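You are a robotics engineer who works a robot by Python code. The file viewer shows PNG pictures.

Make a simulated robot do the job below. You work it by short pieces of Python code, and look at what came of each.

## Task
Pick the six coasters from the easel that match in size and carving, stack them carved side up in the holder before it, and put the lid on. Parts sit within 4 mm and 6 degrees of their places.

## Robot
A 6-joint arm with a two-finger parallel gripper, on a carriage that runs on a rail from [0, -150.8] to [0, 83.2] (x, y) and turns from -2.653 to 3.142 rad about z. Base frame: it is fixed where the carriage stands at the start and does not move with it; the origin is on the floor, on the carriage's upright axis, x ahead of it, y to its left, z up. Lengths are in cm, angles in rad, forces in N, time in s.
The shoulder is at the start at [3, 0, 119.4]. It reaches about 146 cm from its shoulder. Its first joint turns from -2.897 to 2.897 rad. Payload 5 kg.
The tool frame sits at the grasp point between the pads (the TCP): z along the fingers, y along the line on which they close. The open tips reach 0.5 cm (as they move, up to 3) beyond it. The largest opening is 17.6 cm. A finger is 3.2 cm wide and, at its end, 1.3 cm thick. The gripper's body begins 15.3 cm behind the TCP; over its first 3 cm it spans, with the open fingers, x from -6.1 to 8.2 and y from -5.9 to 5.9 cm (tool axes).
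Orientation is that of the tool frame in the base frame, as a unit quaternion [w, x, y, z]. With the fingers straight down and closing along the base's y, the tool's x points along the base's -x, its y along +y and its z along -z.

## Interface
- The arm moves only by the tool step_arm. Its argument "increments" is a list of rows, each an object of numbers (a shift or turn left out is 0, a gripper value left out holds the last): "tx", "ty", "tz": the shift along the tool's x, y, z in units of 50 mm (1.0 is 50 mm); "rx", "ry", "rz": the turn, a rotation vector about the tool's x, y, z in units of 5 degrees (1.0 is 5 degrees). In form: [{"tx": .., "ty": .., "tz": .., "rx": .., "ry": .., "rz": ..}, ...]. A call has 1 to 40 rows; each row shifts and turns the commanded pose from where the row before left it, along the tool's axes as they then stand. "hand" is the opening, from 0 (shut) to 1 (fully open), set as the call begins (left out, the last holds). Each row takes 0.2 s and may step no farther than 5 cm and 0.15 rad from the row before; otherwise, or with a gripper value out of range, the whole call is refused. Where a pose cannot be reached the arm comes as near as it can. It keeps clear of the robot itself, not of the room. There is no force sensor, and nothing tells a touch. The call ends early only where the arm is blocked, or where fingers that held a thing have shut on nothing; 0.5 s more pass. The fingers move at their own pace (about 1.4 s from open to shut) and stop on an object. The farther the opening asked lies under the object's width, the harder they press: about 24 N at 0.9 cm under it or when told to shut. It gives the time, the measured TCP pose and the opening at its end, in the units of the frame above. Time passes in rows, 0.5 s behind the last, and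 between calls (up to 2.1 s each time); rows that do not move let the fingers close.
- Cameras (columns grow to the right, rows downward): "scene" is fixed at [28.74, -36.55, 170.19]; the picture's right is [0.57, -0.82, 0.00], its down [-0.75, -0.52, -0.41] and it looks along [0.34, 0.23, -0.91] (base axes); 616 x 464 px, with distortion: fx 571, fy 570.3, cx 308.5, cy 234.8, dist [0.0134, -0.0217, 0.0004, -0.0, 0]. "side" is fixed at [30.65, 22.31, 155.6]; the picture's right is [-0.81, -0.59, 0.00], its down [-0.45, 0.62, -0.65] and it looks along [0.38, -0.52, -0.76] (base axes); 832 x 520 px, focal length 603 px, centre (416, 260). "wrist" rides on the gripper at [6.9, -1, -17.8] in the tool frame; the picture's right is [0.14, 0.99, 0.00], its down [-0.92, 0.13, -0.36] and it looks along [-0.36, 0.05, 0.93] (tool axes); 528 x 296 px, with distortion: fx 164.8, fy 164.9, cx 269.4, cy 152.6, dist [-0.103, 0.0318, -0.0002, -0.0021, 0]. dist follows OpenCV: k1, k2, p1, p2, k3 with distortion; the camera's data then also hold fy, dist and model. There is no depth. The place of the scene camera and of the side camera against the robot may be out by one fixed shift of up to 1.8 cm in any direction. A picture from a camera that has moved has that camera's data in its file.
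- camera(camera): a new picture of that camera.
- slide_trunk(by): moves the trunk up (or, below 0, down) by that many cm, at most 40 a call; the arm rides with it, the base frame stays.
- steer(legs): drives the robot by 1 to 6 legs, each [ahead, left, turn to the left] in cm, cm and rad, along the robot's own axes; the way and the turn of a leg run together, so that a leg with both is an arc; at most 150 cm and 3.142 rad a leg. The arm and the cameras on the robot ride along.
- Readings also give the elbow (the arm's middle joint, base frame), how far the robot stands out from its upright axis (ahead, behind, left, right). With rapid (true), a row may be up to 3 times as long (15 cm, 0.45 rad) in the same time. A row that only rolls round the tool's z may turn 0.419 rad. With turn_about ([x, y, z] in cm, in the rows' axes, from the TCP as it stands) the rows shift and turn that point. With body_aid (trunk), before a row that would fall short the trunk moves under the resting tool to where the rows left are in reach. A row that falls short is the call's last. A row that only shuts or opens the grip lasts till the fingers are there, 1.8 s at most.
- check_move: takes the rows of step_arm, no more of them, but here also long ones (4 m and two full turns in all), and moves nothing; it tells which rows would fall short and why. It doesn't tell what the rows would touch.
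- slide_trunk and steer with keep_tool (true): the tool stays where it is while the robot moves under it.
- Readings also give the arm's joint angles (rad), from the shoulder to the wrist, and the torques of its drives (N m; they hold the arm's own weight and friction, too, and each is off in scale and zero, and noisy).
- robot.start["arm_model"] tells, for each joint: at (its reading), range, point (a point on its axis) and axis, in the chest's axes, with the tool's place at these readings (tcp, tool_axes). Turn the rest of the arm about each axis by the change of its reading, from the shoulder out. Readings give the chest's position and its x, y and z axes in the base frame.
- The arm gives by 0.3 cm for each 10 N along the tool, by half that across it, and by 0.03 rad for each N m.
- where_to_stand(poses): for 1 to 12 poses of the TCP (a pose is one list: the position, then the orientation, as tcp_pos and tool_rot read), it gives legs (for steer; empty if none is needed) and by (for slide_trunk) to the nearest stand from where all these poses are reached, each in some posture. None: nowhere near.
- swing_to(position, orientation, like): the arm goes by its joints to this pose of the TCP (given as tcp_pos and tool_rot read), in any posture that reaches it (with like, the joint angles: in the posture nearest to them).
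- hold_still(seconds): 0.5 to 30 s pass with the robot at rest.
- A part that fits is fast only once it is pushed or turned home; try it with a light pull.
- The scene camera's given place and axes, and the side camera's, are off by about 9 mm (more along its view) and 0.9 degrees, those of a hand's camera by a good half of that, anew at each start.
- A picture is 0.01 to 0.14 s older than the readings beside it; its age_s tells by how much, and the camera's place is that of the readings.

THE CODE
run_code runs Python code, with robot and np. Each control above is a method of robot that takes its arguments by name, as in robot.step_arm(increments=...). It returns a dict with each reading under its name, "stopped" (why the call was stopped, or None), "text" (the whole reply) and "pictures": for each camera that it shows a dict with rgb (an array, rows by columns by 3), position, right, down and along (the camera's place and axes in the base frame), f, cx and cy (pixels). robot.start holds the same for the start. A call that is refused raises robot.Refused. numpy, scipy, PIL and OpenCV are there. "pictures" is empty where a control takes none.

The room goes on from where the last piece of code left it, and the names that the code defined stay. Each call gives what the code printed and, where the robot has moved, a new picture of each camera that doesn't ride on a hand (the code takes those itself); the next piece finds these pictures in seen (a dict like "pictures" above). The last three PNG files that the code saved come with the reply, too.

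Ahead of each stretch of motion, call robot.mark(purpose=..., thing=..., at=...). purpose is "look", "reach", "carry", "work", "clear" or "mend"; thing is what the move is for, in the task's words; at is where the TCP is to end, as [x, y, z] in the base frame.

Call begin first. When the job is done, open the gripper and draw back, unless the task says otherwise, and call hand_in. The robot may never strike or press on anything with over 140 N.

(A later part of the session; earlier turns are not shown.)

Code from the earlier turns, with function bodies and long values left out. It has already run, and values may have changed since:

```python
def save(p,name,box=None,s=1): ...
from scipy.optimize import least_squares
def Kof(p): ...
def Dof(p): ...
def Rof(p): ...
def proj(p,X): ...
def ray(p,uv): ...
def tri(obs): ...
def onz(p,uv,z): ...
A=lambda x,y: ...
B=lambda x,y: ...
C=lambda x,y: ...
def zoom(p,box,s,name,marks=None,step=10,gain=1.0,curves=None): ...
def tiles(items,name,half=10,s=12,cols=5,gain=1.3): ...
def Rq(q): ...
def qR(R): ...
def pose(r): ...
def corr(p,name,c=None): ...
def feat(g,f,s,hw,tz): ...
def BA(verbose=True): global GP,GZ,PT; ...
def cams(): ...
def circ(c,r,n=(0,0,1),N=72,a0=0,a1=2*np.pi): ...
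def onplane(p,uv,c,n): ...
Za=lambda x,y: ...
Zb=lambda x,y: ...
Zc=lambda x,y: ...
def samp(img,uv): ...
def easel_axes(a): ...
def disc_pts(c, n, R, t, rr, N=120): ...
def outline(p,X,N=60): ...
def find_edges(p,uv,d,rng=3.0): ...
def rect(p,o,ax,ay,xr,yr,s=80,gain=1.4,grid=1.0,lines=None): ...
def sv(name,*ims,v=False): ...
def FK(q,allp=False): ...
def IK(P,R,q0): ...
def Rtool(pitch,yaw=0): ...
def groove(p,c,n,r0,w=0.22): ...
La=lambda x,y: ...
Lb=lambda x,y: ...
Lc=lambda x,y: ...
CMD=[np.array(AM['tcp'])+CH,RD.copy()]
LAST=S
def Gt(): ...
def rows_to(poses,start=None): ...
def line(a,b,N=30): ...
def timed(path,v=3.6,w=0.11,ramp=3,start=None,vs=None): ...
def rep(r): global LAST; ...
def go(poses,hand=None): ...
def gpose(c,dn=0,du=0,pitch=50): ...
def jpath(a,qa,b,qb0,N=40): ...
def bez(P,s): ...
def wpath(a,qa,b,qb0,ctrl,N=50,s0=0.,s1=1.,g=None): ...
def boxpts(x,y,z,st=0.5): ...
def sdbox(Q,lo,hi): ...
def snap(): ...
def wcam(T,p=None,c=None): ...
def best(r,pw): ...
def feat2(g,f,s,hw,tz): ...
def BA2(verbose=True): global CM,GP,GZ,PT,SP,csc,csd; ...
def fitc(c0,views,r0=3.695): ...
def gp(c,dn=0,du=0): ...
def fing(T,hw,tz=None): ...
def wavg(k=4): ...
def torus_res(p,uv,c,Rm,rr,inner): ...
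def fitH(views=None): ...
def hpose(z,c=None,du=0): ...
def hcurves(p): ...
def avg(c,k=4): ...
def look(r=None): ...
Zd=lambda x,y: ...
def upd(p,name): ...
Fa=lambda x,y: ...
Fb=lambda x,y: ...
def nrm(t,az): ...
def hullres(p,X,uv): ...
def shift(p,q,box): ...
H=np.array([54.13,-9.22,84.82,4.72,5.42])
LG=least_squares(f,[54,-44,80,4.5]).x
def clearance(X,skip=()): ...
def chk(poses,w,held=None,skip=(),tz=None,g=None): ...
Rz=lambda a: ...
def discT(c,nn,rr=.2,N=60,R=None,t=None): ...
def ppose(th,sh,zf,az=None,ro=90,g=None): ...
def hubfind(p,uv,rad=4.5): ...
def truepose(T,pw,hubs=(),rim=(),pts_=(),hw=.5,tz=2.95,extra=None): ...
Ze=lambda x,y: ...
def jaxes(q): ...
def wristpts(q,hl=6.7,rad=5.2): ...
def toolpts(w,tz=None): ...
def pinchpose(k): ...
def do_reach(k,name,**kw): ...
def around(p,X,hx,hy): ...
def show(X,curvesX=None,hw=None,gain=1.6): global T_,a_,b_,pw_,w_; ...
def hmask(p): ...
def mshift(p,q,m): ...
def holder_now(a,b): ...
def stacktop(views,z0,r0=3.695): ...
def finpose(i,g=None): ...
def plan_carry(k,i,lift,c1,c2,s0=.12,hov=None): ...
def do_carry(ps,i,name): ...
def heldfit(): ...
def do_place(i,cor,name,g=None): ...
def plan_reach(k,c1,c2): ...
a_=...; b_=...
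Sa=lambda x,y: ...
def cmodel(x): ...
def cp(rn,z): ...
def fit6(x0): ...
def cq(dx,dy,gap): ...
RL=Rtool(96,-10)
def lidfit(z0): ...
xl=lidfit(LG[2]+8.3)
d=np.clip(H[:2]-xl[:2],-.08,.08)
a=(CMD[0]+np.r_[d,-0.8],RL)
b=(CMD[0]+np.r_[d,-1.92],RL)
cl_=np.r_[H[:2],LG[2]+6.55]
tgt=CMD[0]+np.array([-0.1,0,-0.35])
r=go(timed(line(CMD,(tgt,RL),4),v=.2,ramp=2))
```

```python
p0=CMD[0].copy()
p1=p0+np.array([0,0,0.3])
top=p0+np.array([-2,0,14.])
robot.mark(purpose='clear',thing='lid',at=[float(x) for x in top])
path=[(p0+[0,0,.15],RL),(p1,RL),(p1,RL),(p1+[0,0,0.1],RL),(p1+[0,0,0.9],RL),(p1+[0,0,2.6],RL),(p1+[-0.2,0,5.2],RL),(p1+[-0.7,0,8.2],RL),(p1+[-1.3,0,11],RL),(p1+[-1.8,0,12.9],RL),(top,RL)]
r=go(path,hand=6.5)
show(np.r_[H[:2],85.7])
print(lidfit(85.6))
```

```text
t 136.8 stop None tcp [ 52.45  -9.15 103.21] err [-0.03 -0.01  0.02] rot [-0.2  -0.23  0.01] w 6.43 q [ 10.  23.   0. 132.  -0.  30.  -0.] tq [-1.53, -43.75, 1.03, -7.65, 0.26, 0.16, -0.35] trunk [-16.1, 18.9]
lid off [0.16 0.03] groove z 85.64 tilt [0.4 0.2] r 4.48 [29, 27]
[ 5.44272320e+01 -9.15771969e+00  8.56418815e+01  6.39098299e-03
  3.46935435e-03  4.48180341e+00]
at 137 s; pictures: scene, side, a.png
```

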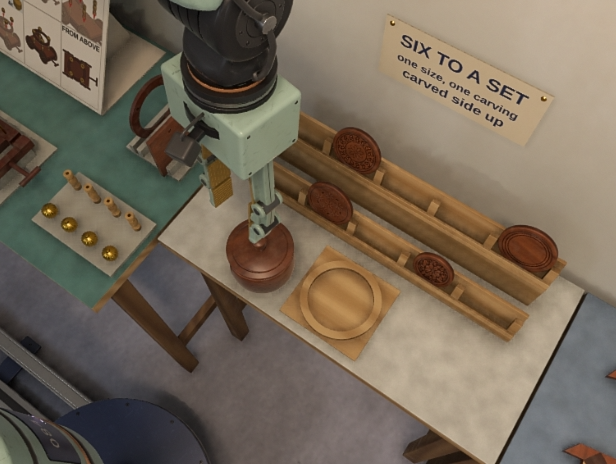

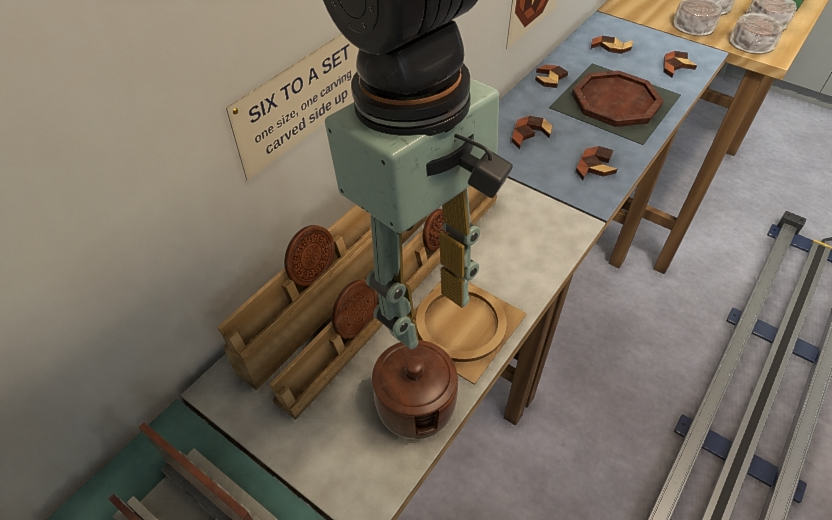

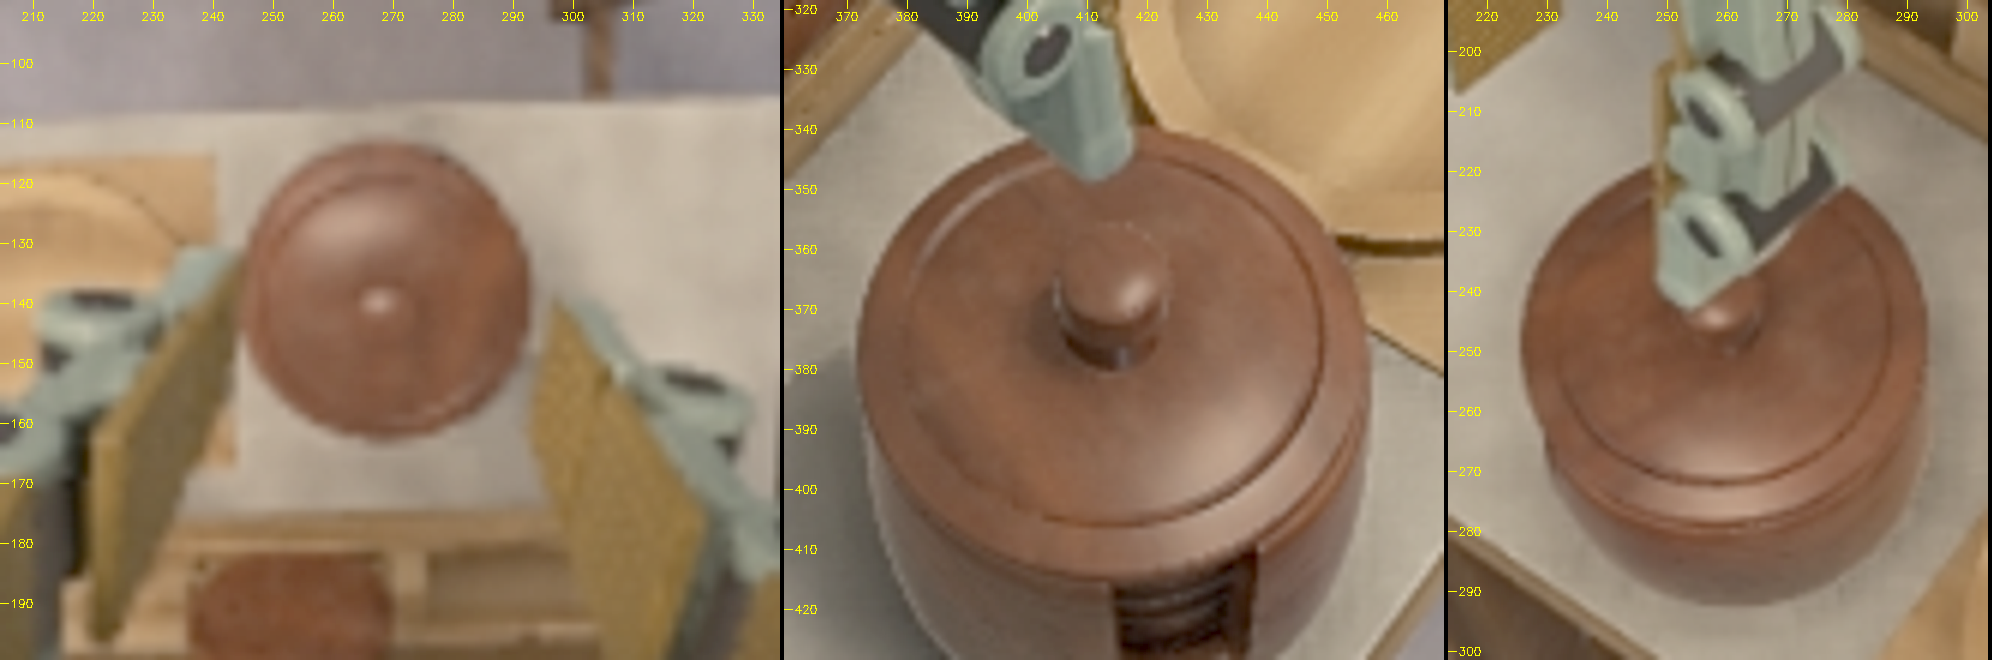

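```python
from PIL import Image
s0=robot.start['pictures']
print(s0.keys())
A=np.hstack([s0['scene']['rgb'],a_['rgb']]); B=np.hstack([s0['side']['rgb'],b_['rgb']])
Image.fromarray(A).resize((A.shape[1]*3//2,A.shape[0]*3//2),Image.LANCZOS).save('c1.png')
Image.fromarray(B).save('c2.png')
print(robot.start.get('text'))
```

```text
dict_keys(['scene', 'wrist', 'side'])
t: 0.0
tcp_pos: [72.64, -20.86, 107.31]
tool_rot: [0.001, 0.0, 1.0, 0.0]
width: 17.6
joint angles: [0.291, 0.552, 0.0, 1.854, 0.0, 0.737, -0.291]
joint torques: [-0.65, -57.07, -1.38, -12.69, -0.01, 0.02, -0.34]
elbow: [39.22, -11.15, 172.62]
trunk travel left (down, up): [-16.1, 18.9]
robot x, y, heading: [0.07, -0.02, -0.002]
stands out: [79.4, 24.7, 106.2, 173.8]
chest position: [0.14, 0.05, 119.56]
chest axes: [[1.0, 0.0, 0.0], [0.0, 1.0, 0.0], [0.0, 0.0, 1.0]]
at 137 s; pictures: c1.png, c2.png
```

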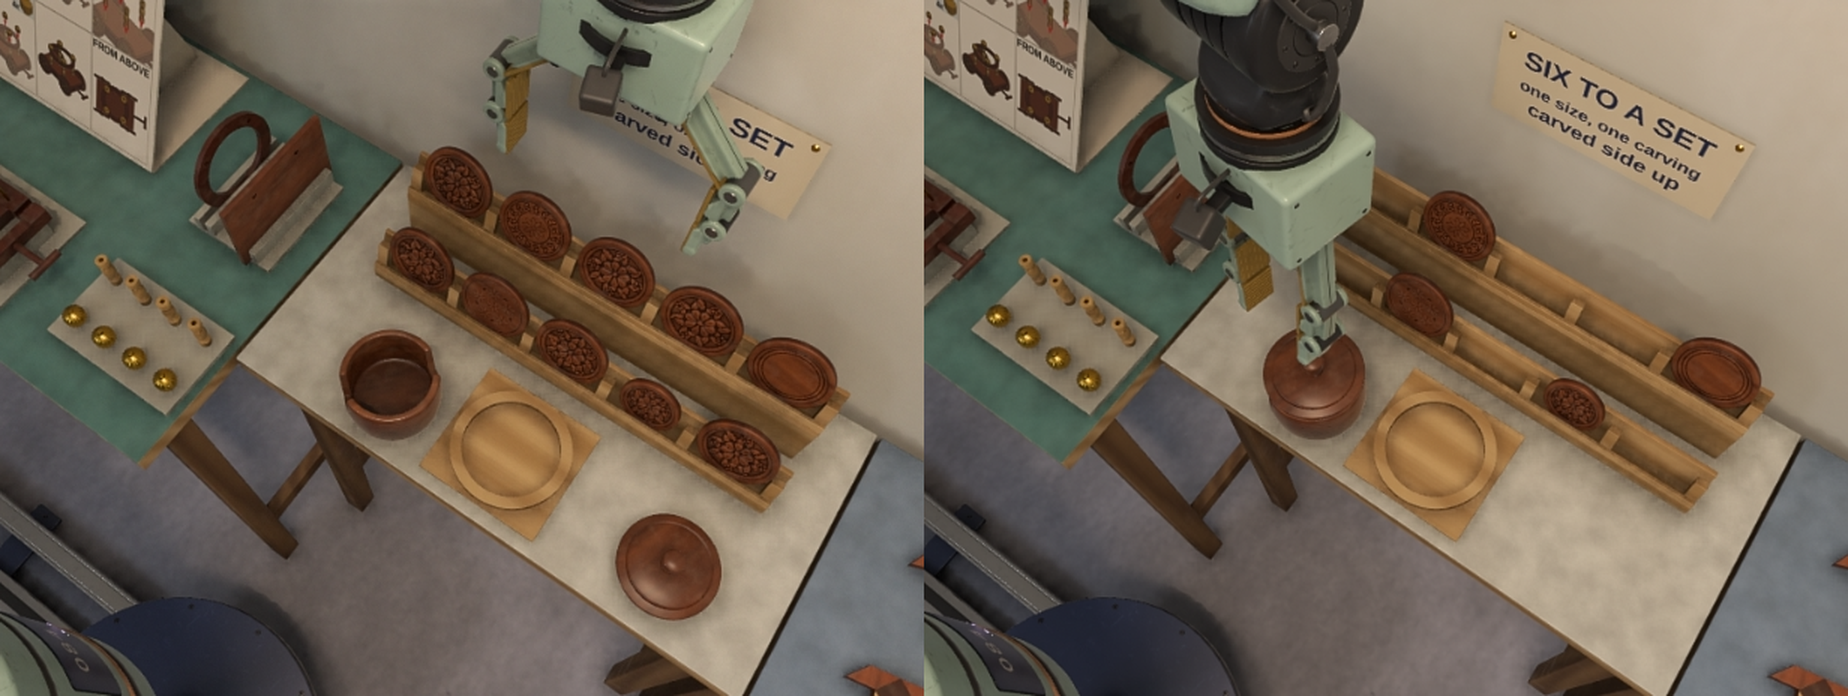

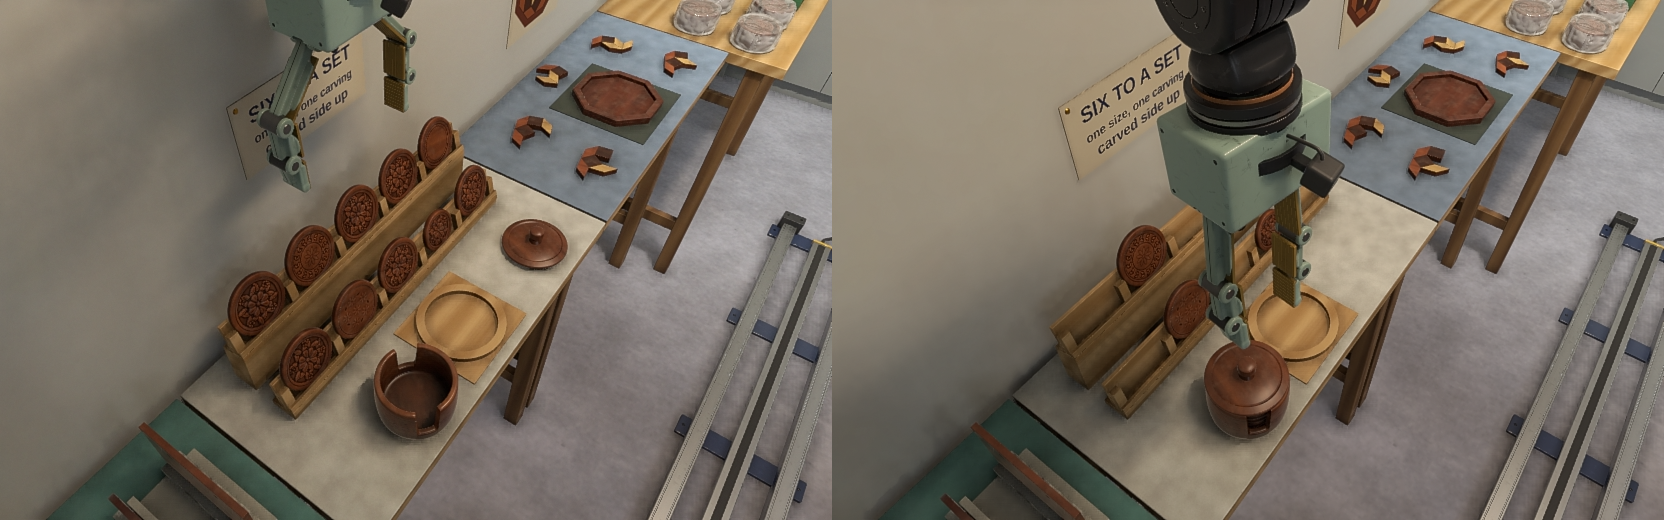

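Request:
hand_in()

```text
Handed in.
```

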